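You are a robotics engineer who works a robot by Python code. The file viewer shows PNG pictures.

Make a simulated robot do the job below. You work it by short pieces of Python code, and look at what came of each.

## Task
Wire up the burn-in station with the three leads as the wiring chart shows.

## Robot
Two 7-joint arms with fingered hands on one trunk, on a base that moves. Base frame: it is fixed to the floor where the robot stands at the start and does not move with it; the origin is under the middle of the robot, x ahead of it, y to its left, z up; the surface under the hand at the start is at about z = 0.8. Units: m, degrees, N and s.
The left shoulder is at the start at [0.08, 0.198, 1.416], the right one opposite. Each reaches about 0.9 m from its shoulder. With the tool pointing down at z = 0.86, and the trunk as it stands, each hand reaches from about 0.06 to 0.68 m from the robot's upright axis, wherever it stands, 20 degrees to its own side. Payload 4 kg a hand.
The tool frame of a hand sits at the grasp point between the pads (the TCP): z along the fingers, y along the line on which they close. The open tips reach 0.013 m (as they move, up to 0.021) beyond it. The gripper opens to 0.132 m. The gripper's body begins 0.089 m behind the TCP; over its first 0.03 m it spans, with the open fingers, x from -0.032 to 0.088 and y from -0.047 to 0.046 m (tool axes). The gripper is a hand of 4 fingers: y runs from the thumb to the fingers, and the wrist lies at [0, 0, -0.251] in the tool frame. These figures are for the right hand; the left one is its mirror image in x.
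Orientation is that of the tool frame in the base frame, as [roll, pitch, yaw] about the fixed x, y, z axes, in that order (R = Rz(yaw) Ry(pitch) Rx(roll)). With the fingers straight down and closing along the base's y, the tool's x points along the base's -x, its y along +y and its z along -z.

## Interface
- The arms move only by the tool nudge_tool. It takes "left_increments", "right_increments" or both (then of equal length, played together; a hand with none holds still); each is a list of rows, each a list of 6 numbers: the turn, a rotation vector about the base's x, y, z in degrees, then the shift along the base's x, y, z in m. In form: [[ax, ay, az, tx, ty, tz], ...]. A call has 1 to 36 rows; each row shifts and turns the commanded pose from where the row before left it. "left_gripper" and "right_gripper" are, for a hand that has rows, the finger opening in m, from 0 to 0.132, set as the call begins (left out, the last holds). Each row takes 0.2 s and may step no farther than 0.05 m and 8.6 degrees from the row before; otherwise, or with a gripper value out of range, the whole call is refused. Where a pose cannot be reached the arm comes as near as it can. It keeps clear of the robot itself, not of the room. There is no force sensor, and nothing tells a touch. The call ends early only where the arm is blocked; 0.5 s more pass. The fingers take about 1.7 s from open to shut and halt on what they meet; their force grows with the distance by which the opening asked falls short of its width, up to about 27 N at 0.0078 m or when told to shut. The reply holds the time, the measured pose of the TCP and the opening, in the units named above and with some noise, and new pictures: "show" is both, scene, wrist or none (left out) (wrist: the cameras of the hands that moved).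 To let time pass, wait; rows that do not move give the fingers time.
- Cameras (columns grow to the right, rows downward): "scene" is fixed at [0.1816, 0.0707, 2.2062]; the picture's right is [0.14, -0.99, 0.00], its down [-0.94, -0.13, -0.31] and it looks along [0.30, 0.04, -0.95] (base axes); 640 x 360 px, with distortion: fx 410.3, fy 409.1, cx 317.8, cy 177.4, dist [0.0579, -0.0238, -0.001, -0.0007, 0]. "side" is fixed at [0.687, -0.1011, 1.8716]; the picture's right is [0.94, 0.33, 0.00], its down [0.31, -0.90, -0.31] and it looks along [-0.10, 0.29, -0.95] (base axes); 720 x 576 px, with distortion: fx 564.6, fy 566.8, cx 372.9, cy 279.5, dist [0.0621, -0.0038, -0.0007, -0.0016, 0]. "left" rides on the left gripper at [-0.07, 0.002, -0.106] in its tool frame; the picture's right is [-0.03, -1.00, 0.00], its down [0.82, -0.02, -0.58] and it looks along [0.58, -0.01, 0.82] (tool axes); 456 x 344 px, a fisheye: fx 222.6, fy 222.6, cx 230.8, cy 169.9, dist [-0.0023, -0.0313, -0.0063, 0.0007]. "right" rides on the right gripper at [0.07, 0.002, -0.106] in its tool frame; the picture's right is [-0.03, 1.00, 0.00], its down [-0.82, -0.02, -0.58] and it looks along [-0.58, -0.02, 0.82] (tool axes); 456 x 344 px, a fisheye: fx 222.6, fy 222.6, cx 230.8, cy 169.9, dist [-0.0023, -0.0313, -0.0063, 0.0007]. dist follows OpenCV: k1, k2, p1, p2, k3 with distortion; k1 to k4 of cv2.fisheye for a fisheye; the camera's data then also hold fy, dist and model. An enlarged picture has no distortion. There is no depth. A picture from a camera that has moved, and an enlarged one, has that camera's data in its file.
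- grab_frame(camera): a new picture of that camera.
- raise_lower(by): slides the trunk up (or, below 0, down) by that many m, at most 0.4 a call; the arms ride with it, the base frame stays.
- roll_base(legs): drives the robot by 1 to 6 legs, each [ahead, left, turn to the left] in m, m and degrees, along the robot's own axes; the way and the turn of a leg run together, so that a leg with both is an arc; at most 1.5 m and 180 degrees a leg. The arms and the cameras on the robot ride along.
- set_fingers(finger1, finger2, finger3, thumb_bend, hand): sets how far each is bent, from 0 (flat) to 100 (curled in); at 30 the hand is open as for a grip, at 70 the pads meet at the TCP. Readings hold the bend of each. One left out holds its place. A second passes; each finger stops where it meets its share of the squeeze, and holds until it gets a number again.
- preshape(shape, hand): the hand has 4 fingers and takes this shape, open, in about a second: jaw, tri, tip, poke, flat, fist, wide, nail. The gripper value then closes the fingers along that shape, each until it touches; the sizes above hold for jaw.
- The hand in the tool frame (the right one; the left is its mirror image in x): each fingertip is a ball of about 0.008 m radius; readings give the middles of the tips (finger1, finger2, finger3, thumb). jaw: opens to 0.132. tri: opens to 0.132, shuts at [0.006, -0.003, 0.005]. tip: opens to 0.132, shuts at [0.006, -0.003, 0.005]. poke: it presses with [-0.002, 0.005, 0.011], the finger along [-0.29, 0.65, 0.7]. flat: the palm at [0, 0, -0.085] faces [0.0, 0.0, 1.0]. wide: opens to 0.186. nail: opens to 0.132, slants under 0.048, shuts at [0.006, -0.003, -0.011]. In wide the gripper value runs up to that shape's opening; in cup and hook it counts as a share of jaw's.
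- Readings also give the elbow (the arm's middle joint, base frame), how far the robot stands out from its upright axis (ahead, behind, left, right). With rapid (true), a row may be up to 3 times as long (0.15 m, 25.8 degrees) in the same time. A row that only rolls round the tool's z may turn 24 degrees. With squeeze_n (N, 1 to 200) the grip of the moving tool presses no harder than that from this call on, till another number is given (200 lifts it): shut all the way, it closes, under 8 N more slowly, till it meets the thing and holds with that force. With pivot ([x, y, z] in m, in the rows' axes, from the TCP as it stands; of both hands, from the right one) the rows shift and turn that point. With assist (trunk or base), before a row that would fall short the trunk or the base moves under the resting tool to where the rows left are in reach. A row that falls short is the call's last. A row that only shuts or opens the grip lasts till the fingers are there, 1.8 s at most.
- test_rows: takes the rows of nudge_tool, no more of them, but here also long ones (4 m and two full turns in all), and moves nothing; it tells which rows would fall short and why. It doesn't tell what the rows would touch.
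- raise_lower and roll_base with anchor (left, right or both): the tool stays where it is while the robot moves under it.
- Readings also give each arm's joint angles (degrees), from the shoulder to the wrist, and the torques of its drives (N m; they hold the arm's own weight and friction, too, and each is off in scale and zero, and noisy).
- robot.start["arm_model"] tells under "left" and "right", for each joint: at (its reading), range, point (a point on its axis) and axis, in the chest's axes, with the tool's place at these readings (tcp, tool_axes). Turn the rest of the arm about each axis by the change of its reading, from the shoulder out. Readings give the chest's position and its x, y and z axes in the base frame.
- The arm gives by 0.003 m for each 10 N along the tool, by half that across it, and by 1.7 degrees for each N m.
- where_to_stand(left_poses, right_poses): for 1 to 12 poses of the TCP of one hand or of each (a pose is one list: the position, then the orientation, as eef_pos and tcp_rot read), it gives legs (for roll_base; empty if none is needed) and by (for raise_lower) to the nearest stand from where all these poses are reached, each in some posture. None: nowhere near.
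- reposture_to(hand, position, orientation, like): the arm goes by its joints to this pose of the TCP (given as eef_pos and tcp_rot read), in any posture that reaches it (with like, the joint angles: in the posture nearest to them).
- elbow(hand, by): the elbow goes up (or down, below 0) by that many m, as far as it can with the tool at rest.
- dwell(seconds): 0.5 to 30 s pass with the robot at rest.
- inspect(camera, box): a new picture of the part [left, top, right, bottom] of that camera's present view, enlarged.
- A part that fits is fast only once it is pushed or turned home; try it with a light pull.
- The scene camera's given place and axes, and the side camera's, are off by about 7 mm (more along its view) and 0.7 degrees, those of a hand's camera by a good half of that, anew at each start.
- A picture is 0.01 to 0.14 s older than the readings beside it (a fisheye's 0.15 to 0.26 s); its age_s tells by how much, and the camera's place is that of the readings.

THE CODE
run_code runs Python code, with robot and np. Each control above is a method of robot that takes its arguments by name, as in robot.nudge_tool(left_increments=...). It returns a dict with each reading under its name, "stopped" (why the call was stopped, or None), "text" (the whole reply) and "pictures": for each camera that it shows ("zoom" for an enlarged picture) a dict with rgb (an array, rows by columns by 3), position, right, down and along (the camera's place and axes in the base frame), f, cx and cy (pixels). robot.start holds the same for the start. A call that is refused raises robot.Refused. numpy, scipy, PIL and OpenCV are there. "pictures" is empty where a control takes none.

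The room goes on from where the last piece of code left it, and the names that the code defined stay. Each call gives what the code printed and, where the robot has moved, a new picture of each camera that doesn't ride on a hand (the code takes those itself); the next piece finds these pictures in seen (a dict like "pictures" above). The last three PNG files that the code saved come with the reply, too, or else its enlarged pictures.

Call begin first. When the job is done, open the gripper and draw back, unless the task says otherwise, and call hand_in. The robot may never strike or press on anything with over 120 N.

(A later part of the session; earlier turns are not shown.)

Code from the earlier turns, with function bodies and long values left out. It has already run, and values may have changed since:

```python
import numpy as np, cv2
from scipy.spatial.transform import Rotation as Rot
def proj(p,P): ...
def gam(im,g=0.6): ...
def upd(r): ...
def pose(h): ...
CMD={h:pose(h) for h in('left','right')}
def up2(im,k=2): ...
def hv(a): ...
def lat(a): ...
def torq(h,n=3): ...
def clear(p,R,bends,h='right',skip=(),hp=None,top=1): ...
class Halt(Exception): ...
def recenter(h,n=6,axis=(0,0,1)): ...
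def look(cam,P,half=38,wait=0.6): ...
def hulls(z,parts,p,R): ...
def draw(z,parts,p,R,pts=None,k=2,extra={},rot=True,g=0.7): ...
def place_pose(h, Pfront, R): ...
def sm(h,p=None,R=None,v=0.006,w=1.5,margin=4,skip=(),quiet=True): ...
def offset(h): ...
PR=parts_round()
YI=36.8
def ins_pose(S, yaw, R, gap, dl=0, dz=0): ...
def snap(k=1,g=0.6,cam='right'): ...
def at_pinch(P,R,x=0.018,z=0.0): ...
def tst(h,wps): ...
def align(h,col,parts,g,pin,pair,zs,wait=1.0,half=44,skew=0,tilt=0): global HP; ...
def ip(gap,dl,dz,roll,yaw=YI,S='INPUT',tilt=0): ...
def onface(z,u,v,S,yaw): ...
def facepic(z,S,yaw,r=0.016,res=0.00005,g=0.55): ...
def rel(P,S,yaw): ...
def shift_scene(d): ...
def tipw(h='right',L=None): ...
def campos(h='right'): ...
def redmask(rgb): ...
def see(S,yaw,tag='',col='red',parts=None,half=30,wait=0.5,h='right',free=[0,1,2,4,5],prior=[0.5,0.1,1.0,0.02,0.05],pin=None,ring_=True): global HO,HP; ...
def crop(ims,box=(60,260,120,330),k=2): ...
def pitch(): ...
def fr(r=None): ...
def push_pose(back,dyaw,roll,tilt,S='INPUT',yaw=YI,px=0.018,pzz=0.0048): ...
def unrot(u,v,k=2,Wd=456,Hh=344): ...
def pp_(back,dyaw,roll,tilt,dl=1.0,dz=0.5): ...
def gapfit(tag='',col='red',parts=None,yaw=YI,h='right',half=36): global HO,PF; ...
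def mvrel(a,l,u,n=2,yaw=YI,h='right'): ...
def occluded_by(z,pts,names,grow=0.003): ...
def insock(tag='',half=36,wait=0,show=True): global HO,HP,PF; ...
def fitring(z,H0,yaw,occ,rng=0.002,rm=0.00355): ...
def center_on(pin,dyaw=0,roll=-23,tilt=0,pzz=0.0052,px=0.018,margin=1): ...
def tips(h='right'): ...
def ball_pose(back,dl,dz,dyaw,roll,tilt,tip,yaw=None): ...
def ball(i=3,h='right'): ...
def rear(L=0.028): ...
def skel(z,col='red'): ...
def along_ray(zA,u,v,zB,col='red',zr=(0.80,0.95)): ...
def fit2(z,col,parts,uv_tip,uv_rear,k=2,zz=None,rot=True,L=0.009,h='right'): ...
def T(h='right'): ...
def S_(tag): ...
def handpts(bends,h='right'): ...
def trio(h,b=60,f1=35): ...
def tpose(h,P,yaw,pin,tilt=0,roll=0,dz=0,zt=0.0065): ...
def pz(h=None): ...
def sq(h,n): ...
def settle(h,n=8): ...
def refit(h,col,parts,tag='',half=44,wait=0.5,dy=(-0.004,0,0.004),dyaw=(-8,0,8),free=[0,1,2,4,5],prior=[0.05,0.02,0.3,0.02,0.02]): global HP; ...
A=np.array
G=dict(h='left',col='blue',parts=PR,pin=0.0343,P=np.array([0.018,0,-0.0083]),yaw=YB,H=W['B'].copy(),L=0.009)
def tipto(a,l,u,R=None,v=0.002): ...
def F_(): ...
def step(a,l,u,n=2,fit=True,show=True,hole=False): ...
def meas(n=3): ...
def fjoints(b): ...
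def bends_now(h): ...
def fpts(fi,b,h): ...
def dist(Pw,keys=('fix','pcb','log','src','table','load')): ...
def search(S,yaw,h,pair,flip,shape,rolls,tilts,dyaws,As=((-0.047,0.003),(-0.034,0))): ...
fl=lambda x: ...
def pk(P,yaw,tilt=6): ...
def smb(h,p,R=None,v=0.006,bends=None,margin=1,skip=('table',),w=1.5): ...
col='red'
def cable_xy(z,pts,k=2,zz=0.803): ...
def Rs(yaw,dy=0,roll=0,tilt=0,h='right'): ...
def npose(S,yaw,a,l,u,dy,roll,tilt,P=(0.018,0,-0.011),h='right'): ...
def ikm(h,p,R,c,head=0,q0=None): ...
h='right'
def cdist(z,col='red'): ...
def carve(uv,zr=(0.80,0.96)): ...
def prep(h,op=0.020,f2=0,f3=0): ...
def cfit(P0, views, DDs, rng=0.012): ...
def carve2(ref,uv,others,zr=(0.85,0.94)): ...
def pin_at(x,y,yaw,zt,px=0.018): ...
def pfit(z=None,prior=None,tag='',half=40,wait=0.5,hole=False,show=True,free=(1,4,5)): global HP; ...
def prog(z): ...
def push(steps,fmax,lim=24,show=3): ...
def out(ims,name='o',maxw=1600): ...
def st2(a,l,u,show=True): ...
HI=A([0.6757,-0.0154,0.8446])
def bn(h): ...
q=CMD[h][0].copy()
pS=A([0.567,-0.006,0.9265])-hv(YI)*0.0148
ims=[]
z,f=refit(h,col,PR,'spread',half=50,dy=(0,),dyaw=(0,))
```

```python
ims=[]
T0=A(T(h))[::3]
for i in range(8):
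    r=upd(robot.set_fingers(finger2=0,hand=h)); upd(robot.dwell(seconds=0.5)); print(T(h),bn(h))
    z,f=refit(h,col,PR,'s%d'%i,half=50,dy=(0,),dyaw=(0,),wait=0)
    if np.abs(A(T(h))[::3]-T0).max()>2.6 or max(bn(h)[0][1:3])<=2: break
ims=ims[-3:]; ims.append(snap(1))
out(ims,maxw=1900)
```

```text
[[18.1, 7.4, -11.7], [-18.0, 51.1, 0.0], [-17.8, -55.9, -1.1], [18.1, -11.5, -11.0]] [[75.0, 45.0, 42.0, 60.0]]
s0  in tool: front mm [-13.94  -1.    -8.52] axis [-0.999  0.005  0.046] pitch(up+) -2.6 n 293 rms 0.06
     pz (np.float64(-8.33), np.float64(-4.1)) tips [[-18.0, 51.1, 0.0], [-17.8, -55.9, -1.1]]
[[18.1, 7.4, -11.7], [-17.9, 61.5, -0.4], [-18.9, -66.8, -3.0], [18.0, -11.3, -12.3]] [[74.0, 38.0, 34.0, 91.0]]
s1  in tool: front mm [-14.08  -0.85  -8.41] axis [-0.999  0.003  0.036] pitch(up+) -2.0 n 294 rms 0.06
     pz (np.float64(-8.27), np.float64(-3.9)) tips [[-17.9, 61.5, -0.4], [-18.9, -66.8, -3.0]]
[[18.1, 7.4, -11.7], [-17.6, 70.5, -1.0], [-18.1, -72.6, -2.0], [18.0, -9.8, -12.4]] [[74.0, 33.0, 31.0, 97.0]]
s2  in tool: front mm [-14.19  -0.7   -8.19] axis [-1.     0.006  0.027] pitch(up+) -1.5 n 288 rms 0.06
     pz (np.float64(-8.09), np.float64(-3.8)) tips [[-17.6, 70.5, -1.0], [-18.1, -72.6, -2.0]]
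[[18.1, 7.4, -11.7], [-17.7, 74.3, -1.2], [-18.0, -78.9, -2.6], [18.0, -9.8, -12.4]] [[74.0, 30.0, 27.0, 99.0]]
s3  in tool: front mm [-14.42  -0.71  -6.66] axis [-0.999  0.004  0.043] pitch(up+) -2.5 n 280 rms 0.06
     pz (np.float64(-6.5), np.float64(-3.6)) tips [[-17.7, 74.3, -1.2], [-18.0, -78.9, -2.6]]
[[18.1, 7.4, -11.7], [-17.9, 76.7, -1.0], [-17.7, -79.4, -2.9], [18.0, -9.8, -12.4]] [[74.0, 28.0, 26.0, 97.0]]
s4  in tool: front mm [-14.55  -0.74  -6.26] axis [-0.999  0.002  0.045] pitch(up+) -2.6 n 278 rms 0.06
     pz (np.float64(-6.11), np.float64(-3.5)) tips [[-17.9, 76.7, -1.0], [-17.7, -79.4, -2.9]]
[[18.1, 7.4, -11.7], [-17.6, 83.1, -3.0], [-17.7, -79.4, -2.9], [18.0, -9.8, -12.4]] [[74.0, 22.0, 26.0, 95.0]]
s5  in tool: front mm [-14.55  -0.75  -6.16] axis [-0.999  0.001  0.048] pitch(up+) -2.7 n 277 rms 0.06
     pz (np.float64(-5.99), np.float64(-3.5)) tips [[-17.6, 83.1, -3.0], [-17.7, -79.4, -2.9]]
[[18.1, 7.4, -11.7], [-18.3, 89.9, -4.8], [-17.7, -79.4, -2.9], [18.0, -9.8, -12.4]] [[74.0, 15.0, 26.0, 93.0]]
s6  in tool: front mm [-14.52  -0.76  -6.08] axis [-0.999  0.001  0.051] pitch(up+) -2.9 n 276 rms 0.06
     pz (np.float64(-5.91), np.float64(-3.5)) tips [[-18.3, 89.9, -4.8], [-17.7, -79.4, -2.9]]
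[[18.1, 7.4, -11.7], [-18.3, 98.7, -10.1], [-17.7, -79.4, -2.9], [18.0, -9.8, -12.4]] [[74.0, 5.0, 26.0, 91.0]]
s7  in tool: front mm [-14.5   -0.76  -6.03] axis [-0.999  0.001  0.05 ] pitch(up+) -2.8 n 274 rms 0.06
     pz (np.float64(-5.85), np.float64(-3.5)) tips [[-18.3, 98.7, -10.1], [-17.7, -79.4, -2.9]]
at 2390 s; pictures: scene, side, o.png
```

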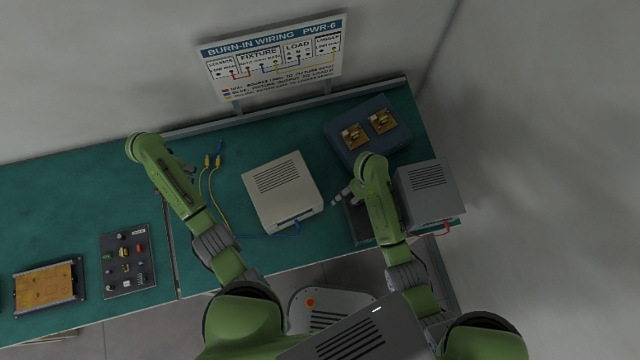

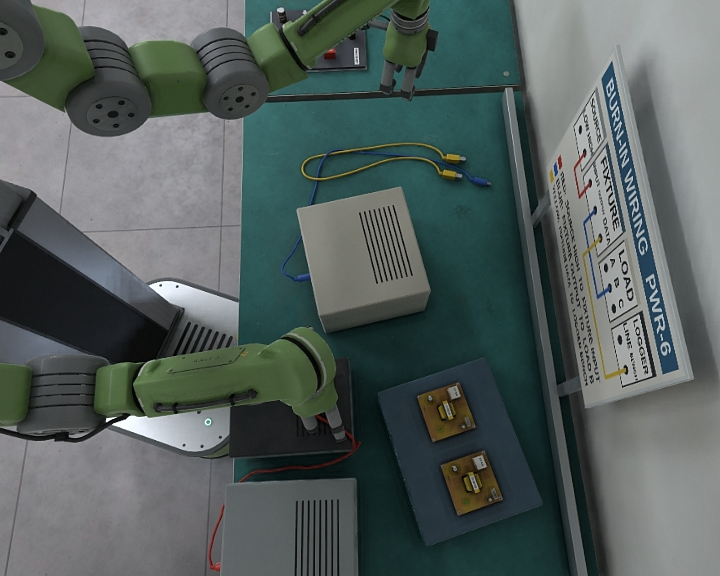

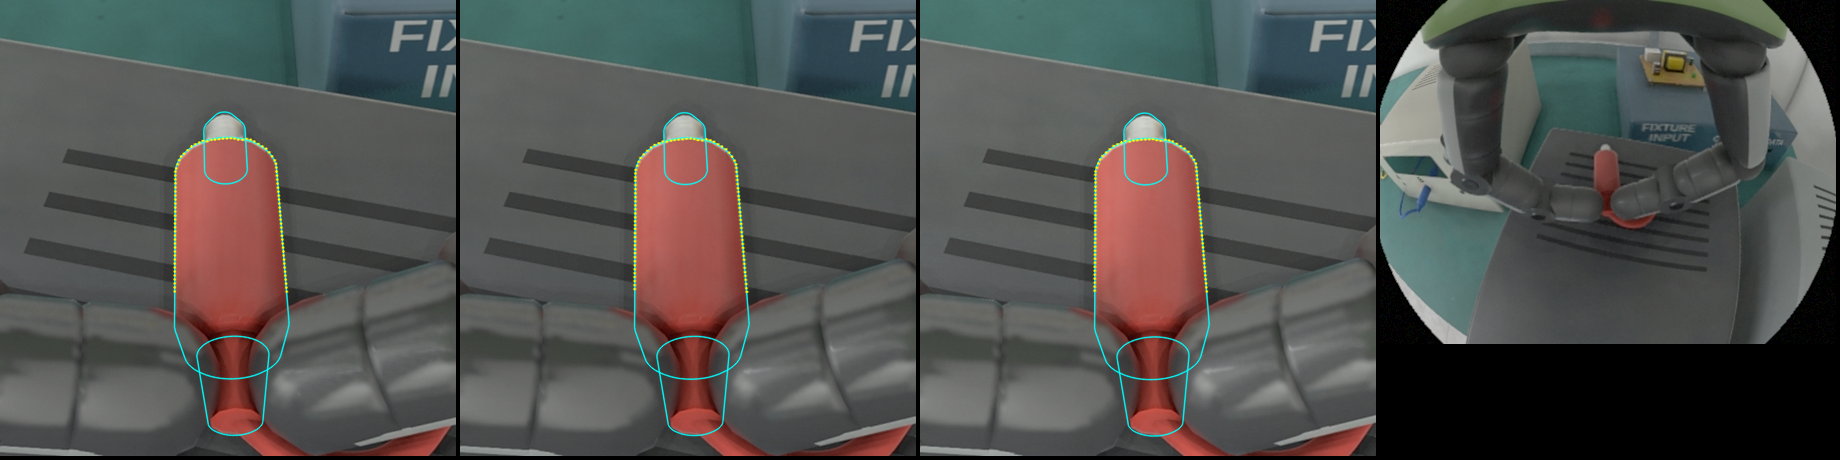

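```python
ims=[]
T0=A(T(h))[::3]
r=upd(robot.set_fingers(finger2=0,hand=h)); print(T(h),bn(h))
for i in range(5):
    r=upd(robot.set_fingers(finger3=0,hand=h)); upd(robot.dwell(seconds=0.5)); print(T(h),bn(h))
    z,f=refit(h,col,PR,'s%d'%i,half=50,dy=(0,),dyaw=(0,),wait=0)
    if np.abs(A(T(h))[::3]-T0).max()>2.6 or max(bn(h)[0][1:3])<=2: break
ims=ims[-1:]; ims.append(snap(2))
out(ims,maxw=1900)
```

```text
[[18.1, 7.4, -11.7], [-17.9, 102.5, -13.0], [-17.7, -79.4, -2.9], [18.0, -9.8, -12.4]] [[74.0, 1.0, 26.0, 56.0]]
[[18.1, 7.4, -11.7], [-17.9, 102.5, -13.0], [-17.7, -80.9, -1.4], [18.0, -9.8, -12.4]] [[74.0, 1.0, 24.0, 56.0]]
s0  in tool: front mm [-14.38  -0.77  -5.75] axis [-0.999  0.001  0.05 ] pitch(up+) -2.9 n 272 rms 0.06
     pz (np.float64(-5.57), np.float64(-3.6)) tips [[-17.9, 102.5, -13.0], [-17.7, -80.9, -1.4]]
[[18.1, 7.4, -11.7], [-17.9, 102.5, -13.0], [-18.3, -88.0, -3.4], [18.0, -9.8, -12.4]] [[74.0, 1.0, 17.0, 55.0]]
s1  in tool: front mm [-14.41  -1.16  -5.09] axis [-0.999 -0.002  0.051] pitch(up+) -2.9 n 268 rms 0.06
     pz (np.float64(-4.9), np.float64(-3.6)) tips [[-17.9, 102.5, -13.0], [-18.3, -88.0, -3.4]]
[[18.1, 7.4, -11.7], [-17.9, 102.5, -13.0], [-17.0, -94.8, -6.7], [18.0, -9.8, -12.4]] [[74.0, 1.0, 11.0, 55.0]]
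s2  in tool: front mm [-14.41  -1.19  -5.02] axis [-0.998 -0.003  0.058] pitch(up+) -3.3 n 266 rms 0.06
     pz (np.float64(-4.81), np.float64(-3.6)) tips [[-17.9, 102.5, -13.0], [-17.0, -94.8, -6.7]]
[[18.1, 7.4, -11.7], [-17.9, 102.5, -13.0], [-18.2, -100.2, -11.6], [18.0, -9.8, -12.4]] [[74.0, 1.0, 3.0, 55.0]]
s3  in tool: front mm [-14.37  -1.21  -5.04] axis [-0.998 -0.003  0.056] pitch(up+) -3.2 n 266 rms 0.06
     pz (np.float64(-4.84), np.float64(-3.6)) tips [[-17.9, 102.5, -13.0], [-18.2, -100.2, -11.6]]
[[18.1, 7.4, -11.7], [-17.9, 102.5, -13.0], [-18.0, -102.4, -13.2], [18.0, -9.8, -12.4]] [[74.0, 1.0, 0.0, 55.0]]
s4  in tool: front mm [-14.38  -1.24  -5.02] axis [-0.998 -0.003  0.058] pitch(up+) -3.3 n 266 rms 0.06
     pz (np.float64(-4.8), np.float64(-3.6)) tips [[-17.9, 102.5, -13.0], [-18.0, -102.4, -13.2]]
at 2398 s; pictures: scene, side, o.png
```

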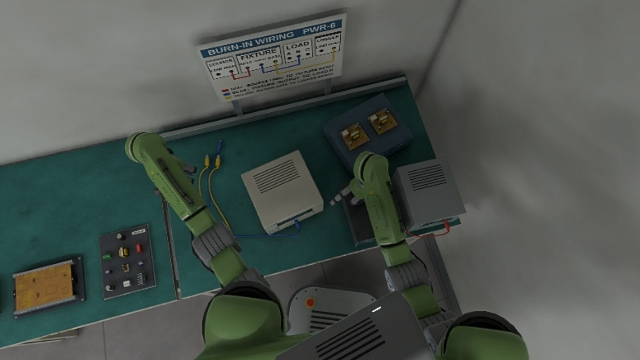

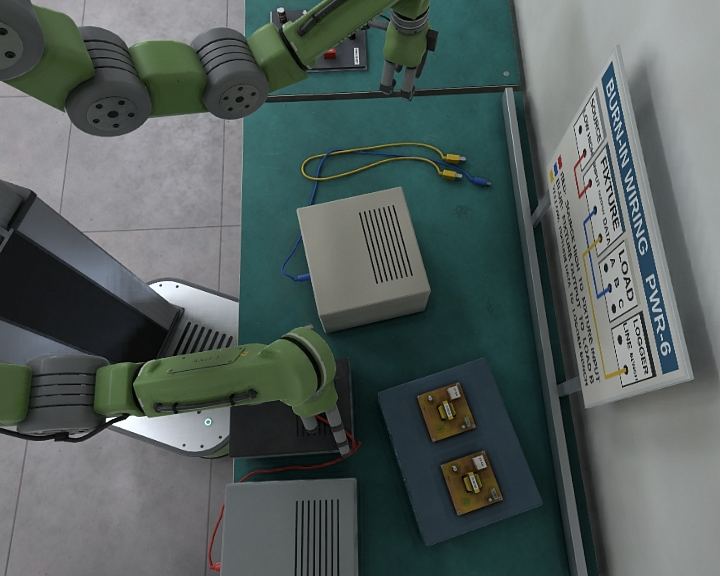

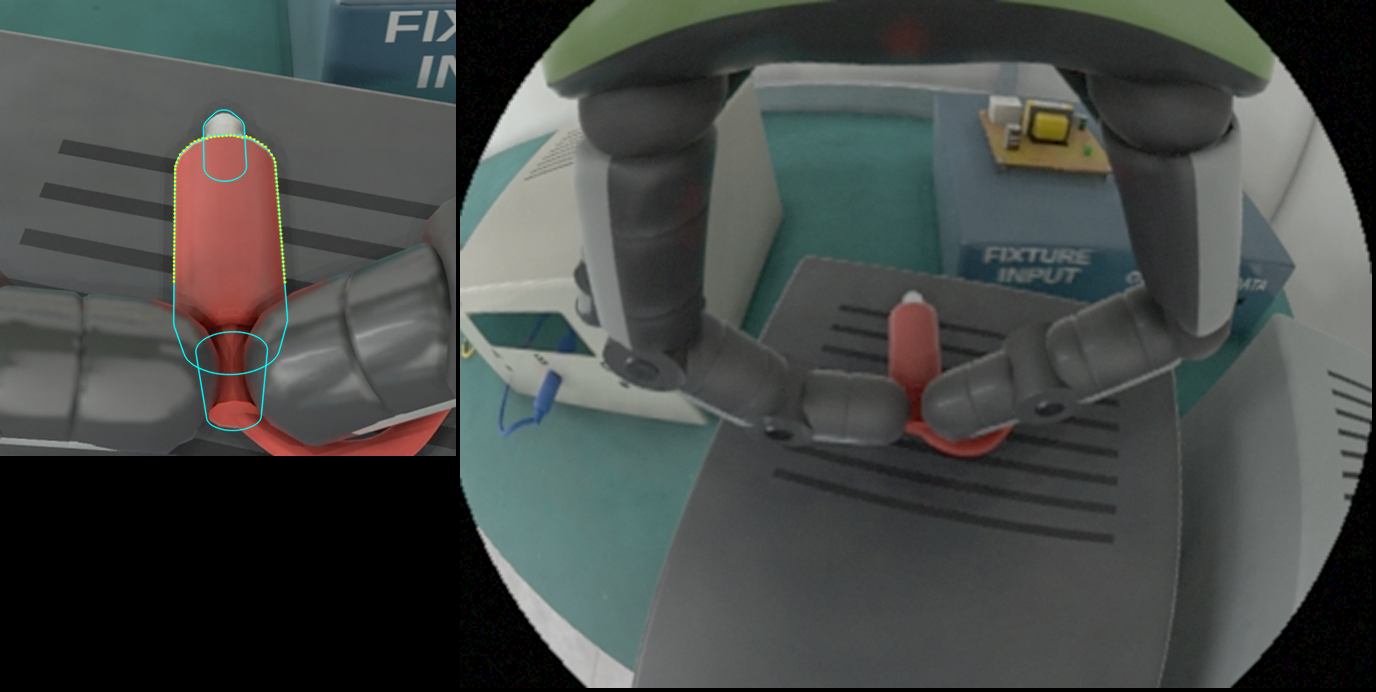

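```python
PN=A([0.018,-0.0012,-0.007])
BI=[('n',0.0075),0,0,('n',0.0098)]
hpI=handpts(BI,h)
def cl(a,l,u,dy,ro,ti,S=None,P=None,hp=None,top=1):
    p,R=npose(HI if S is None else S,YI,a,l,u,dy,ro,ti,PN if P is None else P); return clear(p,R,None,h,('chart','wallR','rail','table'),hp or hpI,top)
import itertools
for a in (-44,-41.5,-39.4,-36,-32.4):
    print('a',a)
    for dy in (0,-4,-8,-12):
        l=0 if a>-41 else 41.4*np.sin(np.radians(dy))
        o=sorted([(cl(a,l,0,dy,ro,ti),ro,ti) for ro in range(-24,25,4) for ti in range(-12,13,2)],reverse=True)
        print('   dy',dy,'l %.1f'%l,[(q[0][0],q[1],q[2]) for q in o[:5]],o[0][0][1:])
```

```text
a -44
   dy 0 l 0.0 [(-1.7, 24, 2), (-1.7, -24, -12), (-2.2, 24, 0), (-2.2, 20, 0), (-2.3, 16, 0)] ('log', 'f1.0')
   dy -4 l -2.9 [(2.6, -20, -12), (1.9, -24, -12), (1.6, -16, -10), (1.4, 20, 0), (1.2, 24, 0)] ('log', 'f1.0')
   dy -8 l -5.8 [(4.6, 24, 0), (4.5, -16, -10), (4.3, -12, -10), (4.1, 20, 0), (4.1, -8, -8)] ('fix', 'f3.0')
   dy -12 l -8.6 [(6.4, 24, 0), (6.2, 12, -4), (6.2, 0, -8), (6.2, 20, -2), (6.1, 16, -2)] ('log', 'f1.1')
a -41.5
   dy 0 l 0.0 [(-2.0, 24, 6), (-2.3, 24, 4), (-2.3, 20, 4), (-2.4, 16, 4), (-2.8, 20, 6)] ('fix', 'f3.2')
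   dy -4 l -2.9 [(2.9, -24, -12), (2.1, 24, 4), (1.8, -20, -10), (1.6, 16, 2), (1.5, -16, -6)] ('fix', 'f3.2')
   dy -8 l -5.8 [(5.2, -16, -8), (5.2, 20, 2), (5.0, -12, -8), (4.9, 24, 4), (4.7, -12, -6)] ('log', 'palm')
   dy -12 l -8.6 [(8.0, 20, 2), (7.8, 0, -4), (7.7, 8, -2), (7.7, -4, -6), (7.6, 12, 0)] ('log', 'f1.1')
a -39.4
   dy 0 l 0.0 [(-3.4, 24, 10), (-3.4, 20, 10), (-3.7, 24, 12), (-3.8, 24, 8), (-3.8, 20, 8)] ('fix', 'f3.2')
   dy -4 l 0.0 [(3.1, 24, 6), (2.6, 20, 6), (2.2, 24, 8), (1.9, 12, 4), (1.8, 16, 4)] ('fix', 'f3.2')
   dy -8 l 0.0 [(6.1, 16, 4), (5.6, 12, 4), (5.6, -12, -2), (5.6, 20, 4), (5.5, -8, -2)] ('fix', 'f3.0')
   dy -12 l 0.0 [(9.6, 8, 2), (9.1, 12, 4), (9.0, 12, 2), (8.9, 4, 2), (8.2, 4, 0)] ('log', 'f1.0')
a -36
   dy 0 l 0.0 [(-6.4, 24, 12), (-6.4, 20, 12), (-6.4, 16, 12), (-6.4, 12, 12), (-6.4, 8, 12)] ('fix', 'f3.2')
   dy -4 l 0.0 [(0.4, 24, 10), (0.4, 20, 10), (0.4, 16, 10), (0.4, 12, 10), (-0.0, 16, 12)] ('fix', 'f3.2')
   dy -8 l 0.0 [(6.3, 16, 8), (6.1, 8, 6), (5.5, 12, 8), (5.5, 12, 6), (5.1, 4, 6)] ('src', 'palm')
   dy -12 l 0.0 [(10.1, 12, 6), (10.0, 4, 4), (9.2, 8, 6), (8.9, 0, 4), (8.9, 8, 4)] ('fix', 'f3.0')
a -32.4
   dy 0 l 0.0 [(-5.8, -24, -2), (-6.5, -24, 0), (-6.9, -20, 8), (-6.9, -24, -4), (-7.6, -20, 6)] ('fix', 'f3.2')
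   dy -4 l 0.0 [(-2.8, 24, 12), (-2.8, 20, 12), (-2.8, 16, 12), (-2.8, 12, 12), (-2.8, 8, 12)] ('fix', 'f3.2')
   dy -8 l 0.0 [(4.5, 16, 12), (4.5, 12, 12), (4.1, 16, 10), (4.1, 12, 10), (4.1, 8, 10)] ('fix', 'f3.2')
   dy -12 l 0.0 [(9.8, 12, 10), (9.7, 8, 8), (9.2, 4, 8), (9.0, 0, 6), (8.9, 12, 8)] ('log', 'palm')
at 2398 s; pictures: none, as the robot has not moved
```

```python
ims=[]
G.update(h=h,col=col,parts=PR,pin=0.0324,P=PN.copy(),yaw=YI,H=HI.copy(),L=0.009)
def go(a,l,u,dy,ro,ti,v=0.004,w=1.2,margin=2.5):
    p,R=npose(G['H'],G['yaw'],a,l,u,dy,ro,ti,G['P'],G['h']); p0,R0=CMD[G['h']]; rv=Rot.from_matrix(R@R0.T).as_rotvec()
    c=min(clear(p0+(p-p0)*t,Rot.from_rotvec(rv*t).as_matrix()@R0,None,G['h'],(),hpI) for t in np.linspace(0,1,15)[1:])
    if c[0]<margin: raise Halt('clearance %s'%(c,))
    sm(G['h'],p,R,v=v,w=w,margin=-50); G['cur']=[a,l,u,dy,ro,ti]; return c
for u in (110,90,70,50,30,15,0): print(u,cl(-45,-6.5,u,-9,14,0))
p_,R_=npose(HI,YI,-45,-6.5,0,-9,14,0,PN); print(tst(h,[(p_+[0,0,0.1],R_),(p_,R_),npose(HI,YI,-30,0,3,-9,12,9,PN)]))
sm(h,CMD[h][0]+[0,0,0.02],v=0.004)
print(go(-45,-6.5,105,-9,14,0,v=0.005)); print(T(h))
z,f=pfit(half=50); ims.append(snap(1))
out(ims)
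```

```text
110 (41.8, 'log', 'f4.2')
90 (23.5, 'log', 'f4.2')
70 (9.4, 'log', 'f4.2')
50 (4.2, 'log', 'f1.1')
30 (3.4, 'log', 'f1.1')
15 (2.5, 'log', 'f1.0')
0 (2.5, 'log', 'f1.0')
every row is in reach
(19.6, 'src', 'f3.2')
[[18.1, 7.4, -11.7], [-17.9, 102.5, -13.0], [-18.0, -102.4, -13.2], [18.0, -9.8, -12.4]]
 tip [-4.31 -0.98 99.73] pitch -7.3 dyaw -7.6 n 257 0.04
at 2407 s; pictures: scene, side, o.png
```

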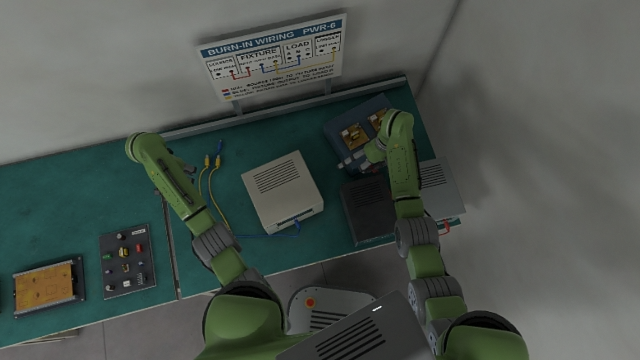

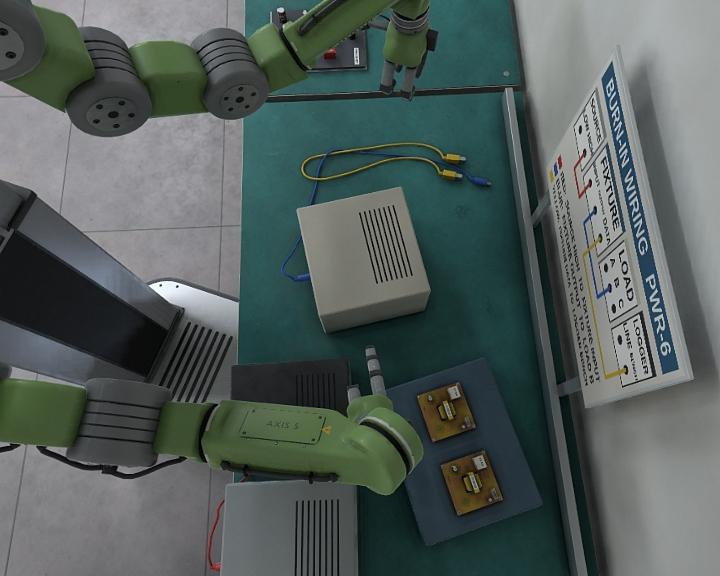

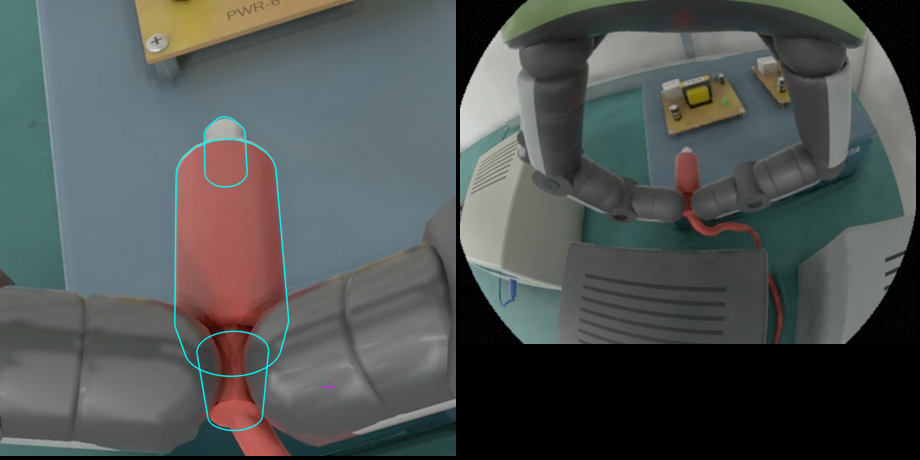

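```python
ims=[]
recenter(h,4)
t0=torq(h,2)
for u in (70,48,28,14):
    print(go(-44.3,-6,u,-9,14,0,v=0.003),'F',F_(),T(h)[::3])
    z,f=pfit(half=50,show=(u<30))
    if np.abs(F_()).max()>7: break
ims.append(snap(2))
out(ims,maxw=1900)
```

```text
recenter [-0.8 -0.8 -1.2] [ 0.05 -0.22  0.31] sd [0.4 0.4 0.5]
(10.1, 'log', 'f4.2') F [ 0.16  0.28 -0.27] [[18.1, 7.4, -11.7], [18.0, -9.8, -12.4]]
 tip [-3.66 -0.45 64.4 ] pitch -7.7 dyaw -7.6 n 255 0.08 
(4.5, 'log', 'f1.1') F [-0.38  0.37 -0.34] [[18.1, 7.4, -11.7], [18.0, -9.8, -12.4]]
 tip [-3.7  -0.43 42.12] pitch -8.1 dyaw -7.7 n 256 0.08 
(4.1, 'log', 'f1.1') F [-0.45  0.27  0.21] [[18.1, 7.4, -11.7], [18.0, -9.8, -12.4]]
 tip [-3.69 -0.38 22.21] pitch -8.0 dyaw -7.8 n 254 0.05 
(3.3, 'log', 'f1.0') F [-0.42  0.31  0.52] [[18.1, 7.4, -11.7], [18.0, -9.8, -12.4]]
 tip [-3.67 -0.4   8.33] pitch -7.9 dyaw -7.8 n 254 0.06
at 2425 s; pictures: scene, side, o.png
```

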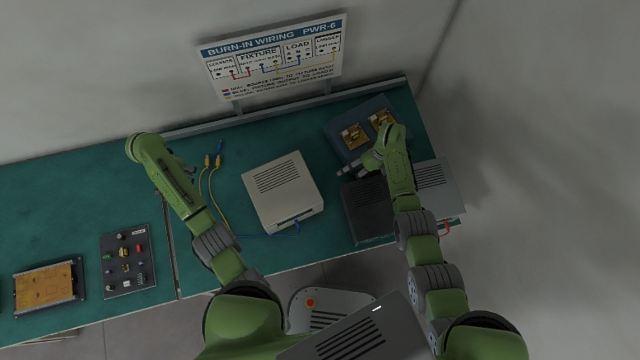

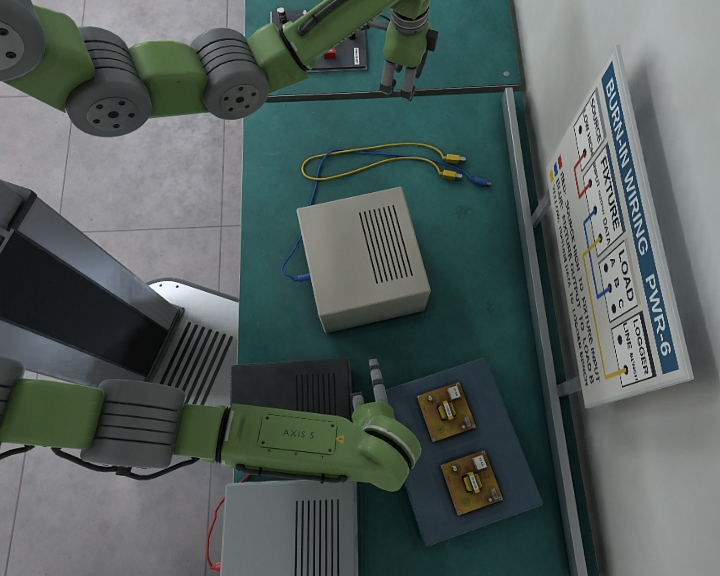

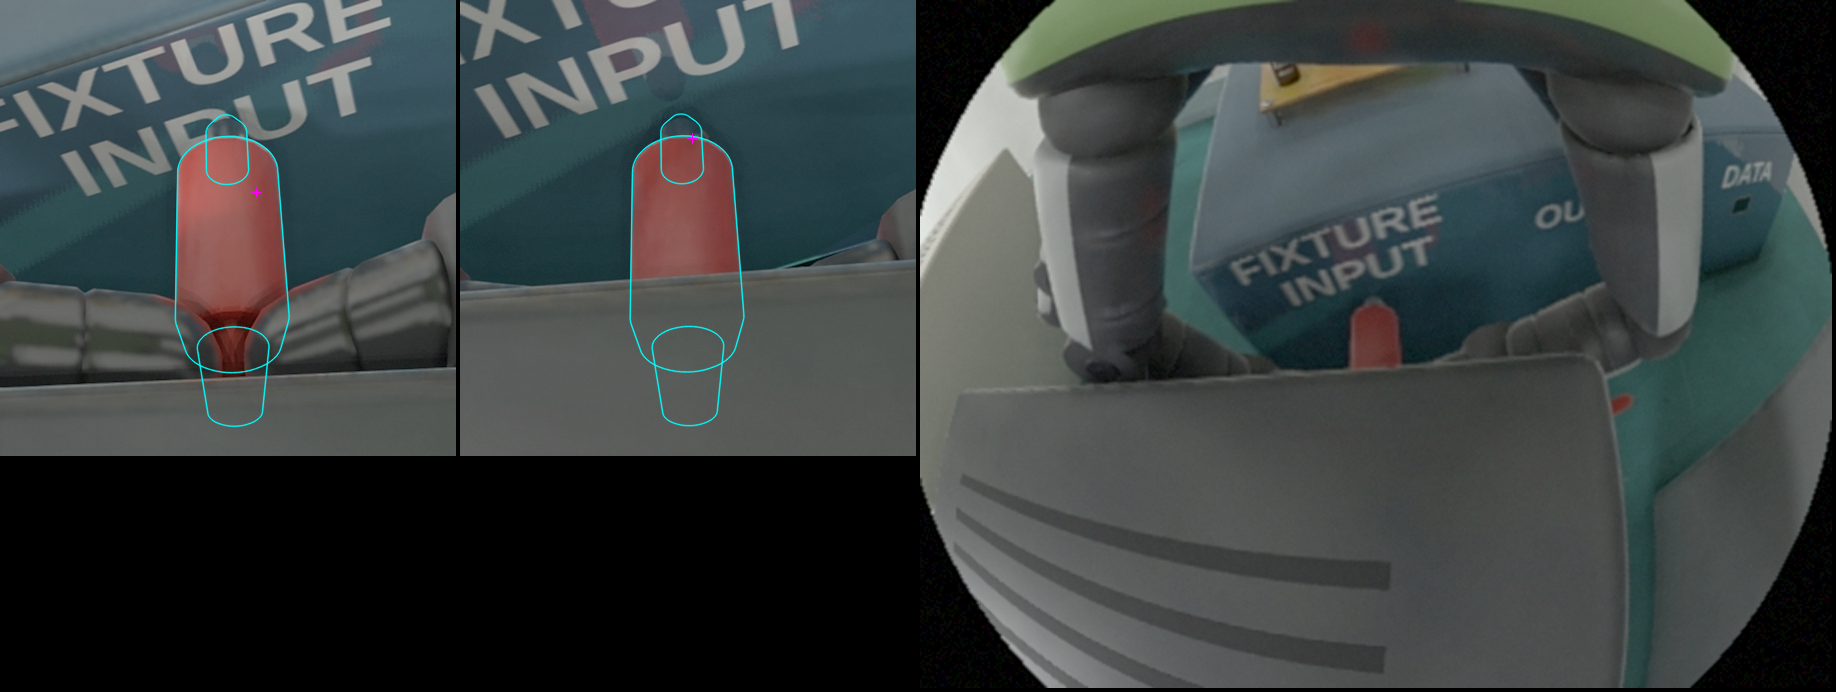

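```python
ims=[]
def avgz(P,half=38,n=3):
    zs=[look(G['h'],P,half,0.5 if i==0 else 0) for i in range(n)]; z=dict(zs[-1]); z['rgb']=np.mean([np.asarray(q['rgb']).astype(float) for q in zs],0).astype(np.uint8); return z
def enh(z,box=None,k=2,pc=99):
    a=np.asarray(z['rgb']).astype(float)[::-1,::-1]
    if box: a=a[box[1]:box[3],box[0]:box[2]]
    lo,hi=np.percentile(a,0.3),np.percentile(a,pc); return up2((np.clip((a-lo)/(hi-lo),0,1)**0.7*255).astype(np.uint8),k)
print(go(-44.3,-6,4,-9,14,0,v=0.002),'F',F_(),T(h)[::3])
z=avgz(tipw(h,0.005)); z,f=pfit(z)
Hs=hulls(z,PR,f['p'],f['R'])
Hn,sc,_=fitring(z,G['H'],YI,Hs,rng=0.003); print(rel(Hn,HI,YI),sc)
ims.append(draw(z,PR,f['p'],f['R'],None,k=1,extra={'h':Hn},g=0.5))
ims.append(enh(z,(128,100,328,300),4,90))
out(ims,maxw=1900)
```

```text
(3.3, 'log', 'f1.0') F [-0.98  0.15  1.29] [[18.1, 7.4, -11.7], [18.0, -9.8, -12.4]]
 tip [-3.68 -0.56 -1.84] pitch -8.0 dyaw -7.0 n 139 0.08 
[ 0.   -1.75 -1.45] 1.0
at 2428 s; pictures: scene, side, o.png
```

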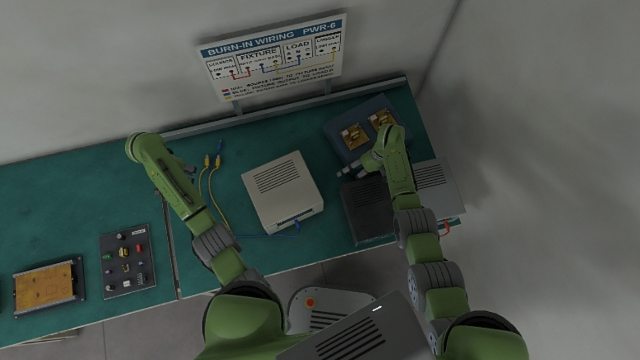

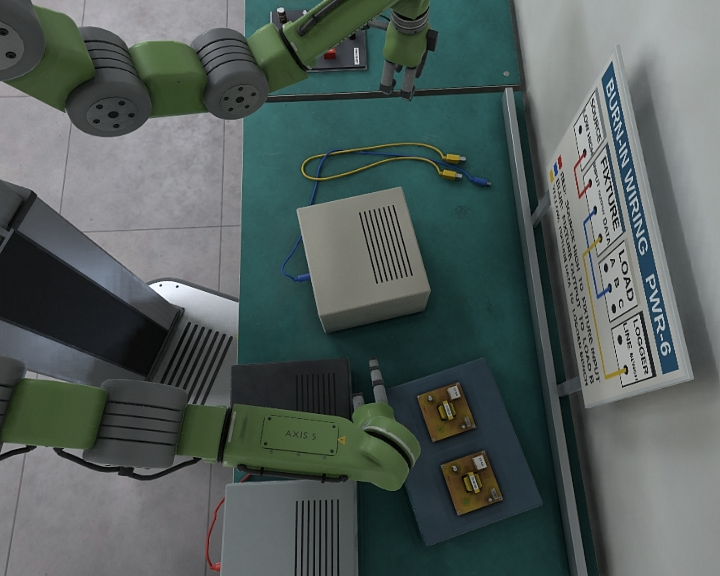

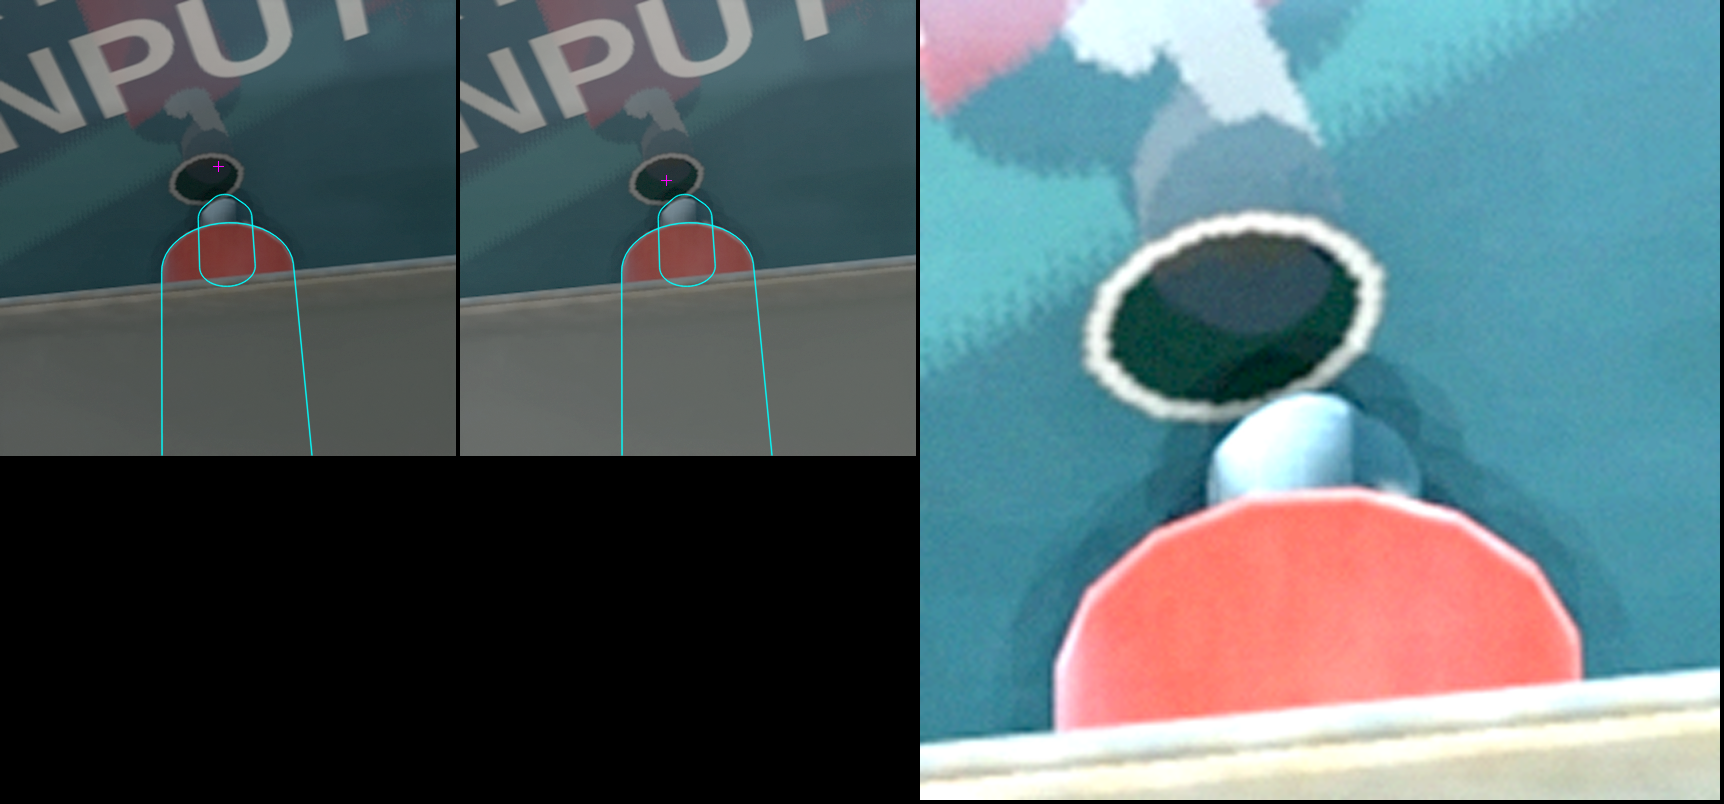

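```python
ims=[]
def mirr(p,R,H,yaw):
    n=hv(yaw); M=np.eye(3)-2*np.outer(n,n); return p-2*n*((p-H)@n),M@R
def drawm(z,f,H,yaw,box=(128,100,328,300),k=4,rm=0.00355,parts=None):
    parts=parts or G['parts']; im=np.ascontiguousarray(enh(z,box,k,90))
    def px(uv): uv=np.atleast_2d(uv); return np.round(((455-uv)-A(box[:2])+0.5)*k-0.5).astype(np.int32)
    for pp,RR,c in [(f['p'],f['R'],(0,255,255)),(*mirr(f['p'],f['R'],H,yaw),(255,255,0))]:
        for q in parts:
            uv=proj(z,pp+q@RR.T); cv2.polylines(im,[cv2.convexHull(px(uv))],True,c,1,cv2.LINE_AA)
    an=np.radians(np.arange(0,360,10)); cv2.polylines(im,[px(proj(z,H+(np.cos(an)[:,None]*lat(yaw)+np.sin(an)[:,None]*A([0,0,1.]))*rm))],True,(255,0,255),1,cv2.LINE_AA)
    return im
uvr=proj(z,Hn)[0]
for s in (0,-0.8,-1.6):
    Hc=onface(z,uvr[0],uvr[1],HI+hv(YI)*s*0.001,YI); print(s,rel(Hc,HI,YI),'tip',rel(tipw(h,0.009),Hc,YI))
    ims.append(drawm(z,f,Hc,YI,box=(140,80,300,260),k=4))
out(ims,maxw=2000)
```

```text
0 [ 0.   -1.75 -1.45] tip [-3.68  1.19 -0.39]
-0.8 [-0.8  -1.67 -0.57] tip [-2.88  1.12 -1.27]
-1.6 [-1.6  -1.59  0.32] tip [-2.08  1.04 -2.15]
at 2428 s; pictures: o.png
```

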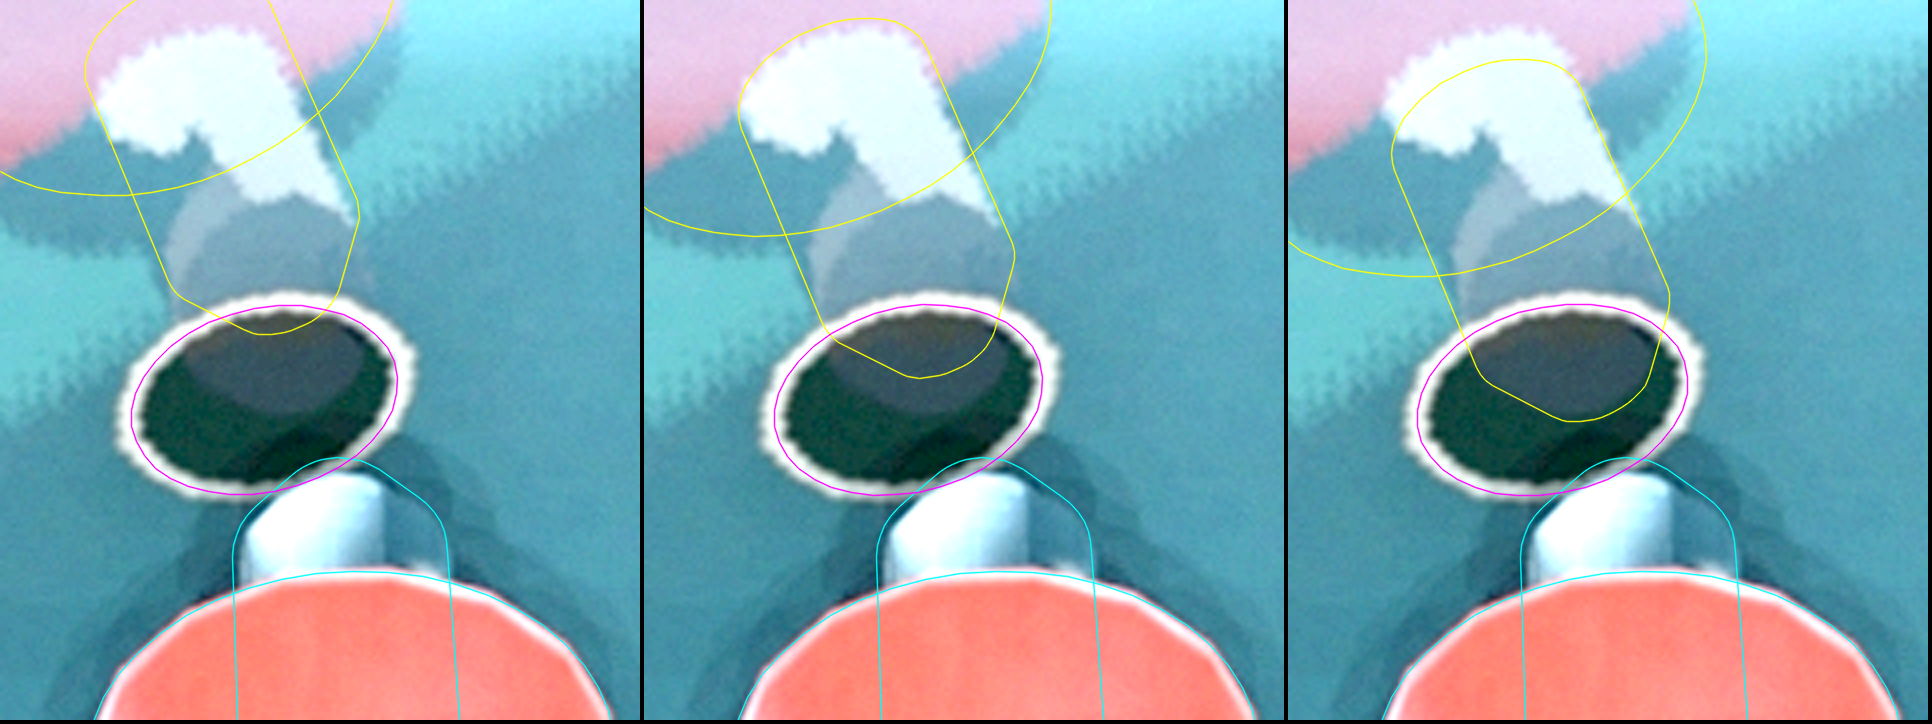

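```python
ims=[]
G['H']=onface(z,uvr[0],uvr[1],HI+hv(YI)*-0.0011,YI); HI2=G['H'].copy()
def view(half=38,n=2,box=(140,80,300,260),k=3,fit=True):
    z=avgz(tipw(G['h'],0.005),half,n); m=meas(1)[0]
    n0=len(ims); z,f=pfit(z,show=False)
    Hs=hulls(z,G['parts'],f['p'],f['R']); Hn,sc,_=fitring(z,G['H'],G['yaw'],Hs,rng=0.002)
    print('    F',F_(),'ring',rel(Hn,G['H'],G['yaw']),sc,'tip-ring',rel(tipw(G['h'],G['L']),Hn,G['yaw']),'meas-cmd',rel(pose(G['h'])[0],CMD[G['h']][0],G['yaw']),[t[1:] for t in T(G['h'])[::3]])
    ims.append(drawm(z,f,Hn,G['yaw'],box,k)); return z,f,Hn
t0=torq(h,2)
print(go(-41.8,-5.45,5.85,-9,14,0,v=0.001)); z,f,Hn=view()
out(ims,maxw=2000)
```

```text
(3.4, 'log', 'f1.0')
 tip [-1.19  0.08 -0.  ] pitch -8.1 dyaw -7.6 n 212 0.07 
    F [ 0.49 -0.11 -0.24] ring [-0.    0.05  0.15] 1.0 tip-ring [-1.19  0.03 -0.15] meas-cmd [ 2.2  -0.81 -1.03] [[7.4, -11.7], [-9.8, -12.4]]
at 2432 s; pictures: scene, side, o.png
```

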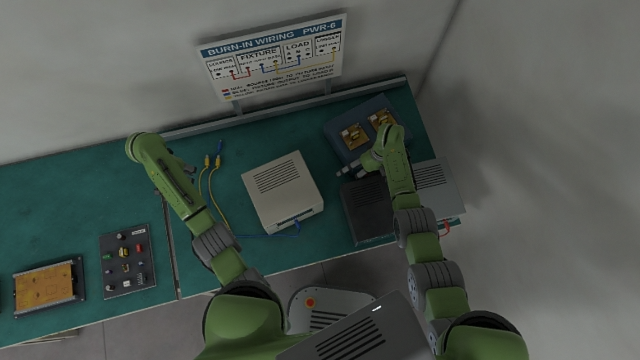

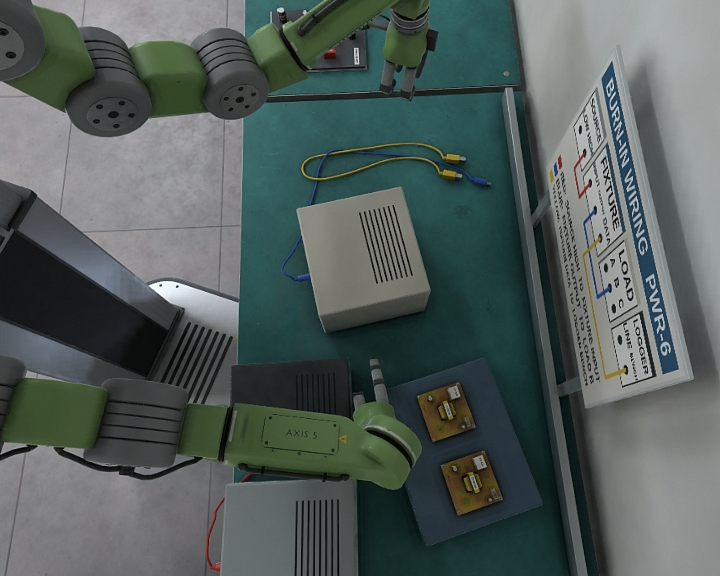

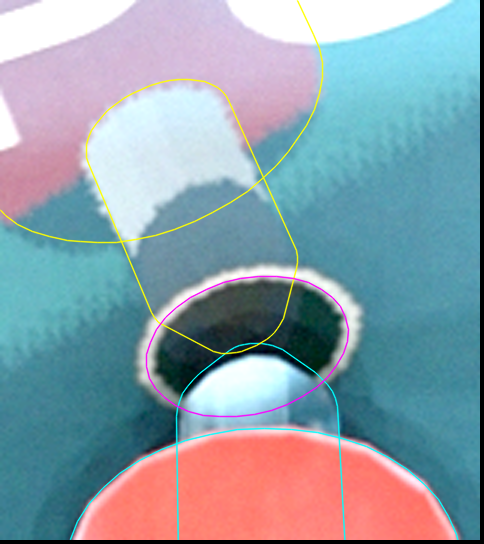

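```python
ims=[]
for a in (-40.3,-39.0,-38.0,-37.0):
    print(a,go(a,-5.45,5.85,-9,14,1,v=0.001)); z,f,Hn=view()
    if F_()[0]>3: break
out(ims,maxw=2000)
```

```text
-40.3 (4.4, 'log', 'f1.0')
 tip [0.41 0.6  1.36] pitch -6.2 dyaw -8.2 n 205 0.07 
    F [ 0.39 -0.05 -0.52] ring [0.   0.45 1.1 ] 0.94 tip-ring [0.41 0.15 0.26] meas-cmd [1.23 0.58 0.47] [[7.4, -11.7], [-9.8, -12.4]]
-39.0 (5.3, 'log', 'f1.0')
 tip [1.75 0.49 1.63] pitch -5.8 dyaw -8.3 n 241 0.07 
    F [ 1.52 -0.13  0.  ] ring [0.   0.35 1.6 ] 0.86 tip-ring [1.75 0.14 0.03] meas-cmd [ 0.85  0.52 -0.53] [[7.4, -11.7], [-9.8, -12.4]]
-38.0 (4.6, 'fix', 'f3.0')
 tip [2.76 0.5  1.7 ] pitch -5.7 dyaw -8.3 n 239 0.06 
    F [1.37 0.12 0.05] ring [-0.   1.1  2. ] 0.26 tip-ring [ 2.76 -0.6  -0.3 ] meas-cmd [-0.15  0.52 -0.53] [[7.4, -11.7], [-9.8, -12.4]]
-37.0 (3.7, 'fix', 'f3.0')
 tip [3.8  0.14 1.59] pitch -5.9 dyaw -7.8 n 267 0.06 
    F [2.18 0.36 0.62] ring [-0.    0.65  2.1 ] 0.22 tip-ring [ 3.8  -0.51 -0.51] meas-cmd [-0.75  0.32 -0.43] [[7.4, -11.7], [-9.8, -12.4]]
at 2440 s; pictures: scene, side, o.png
```

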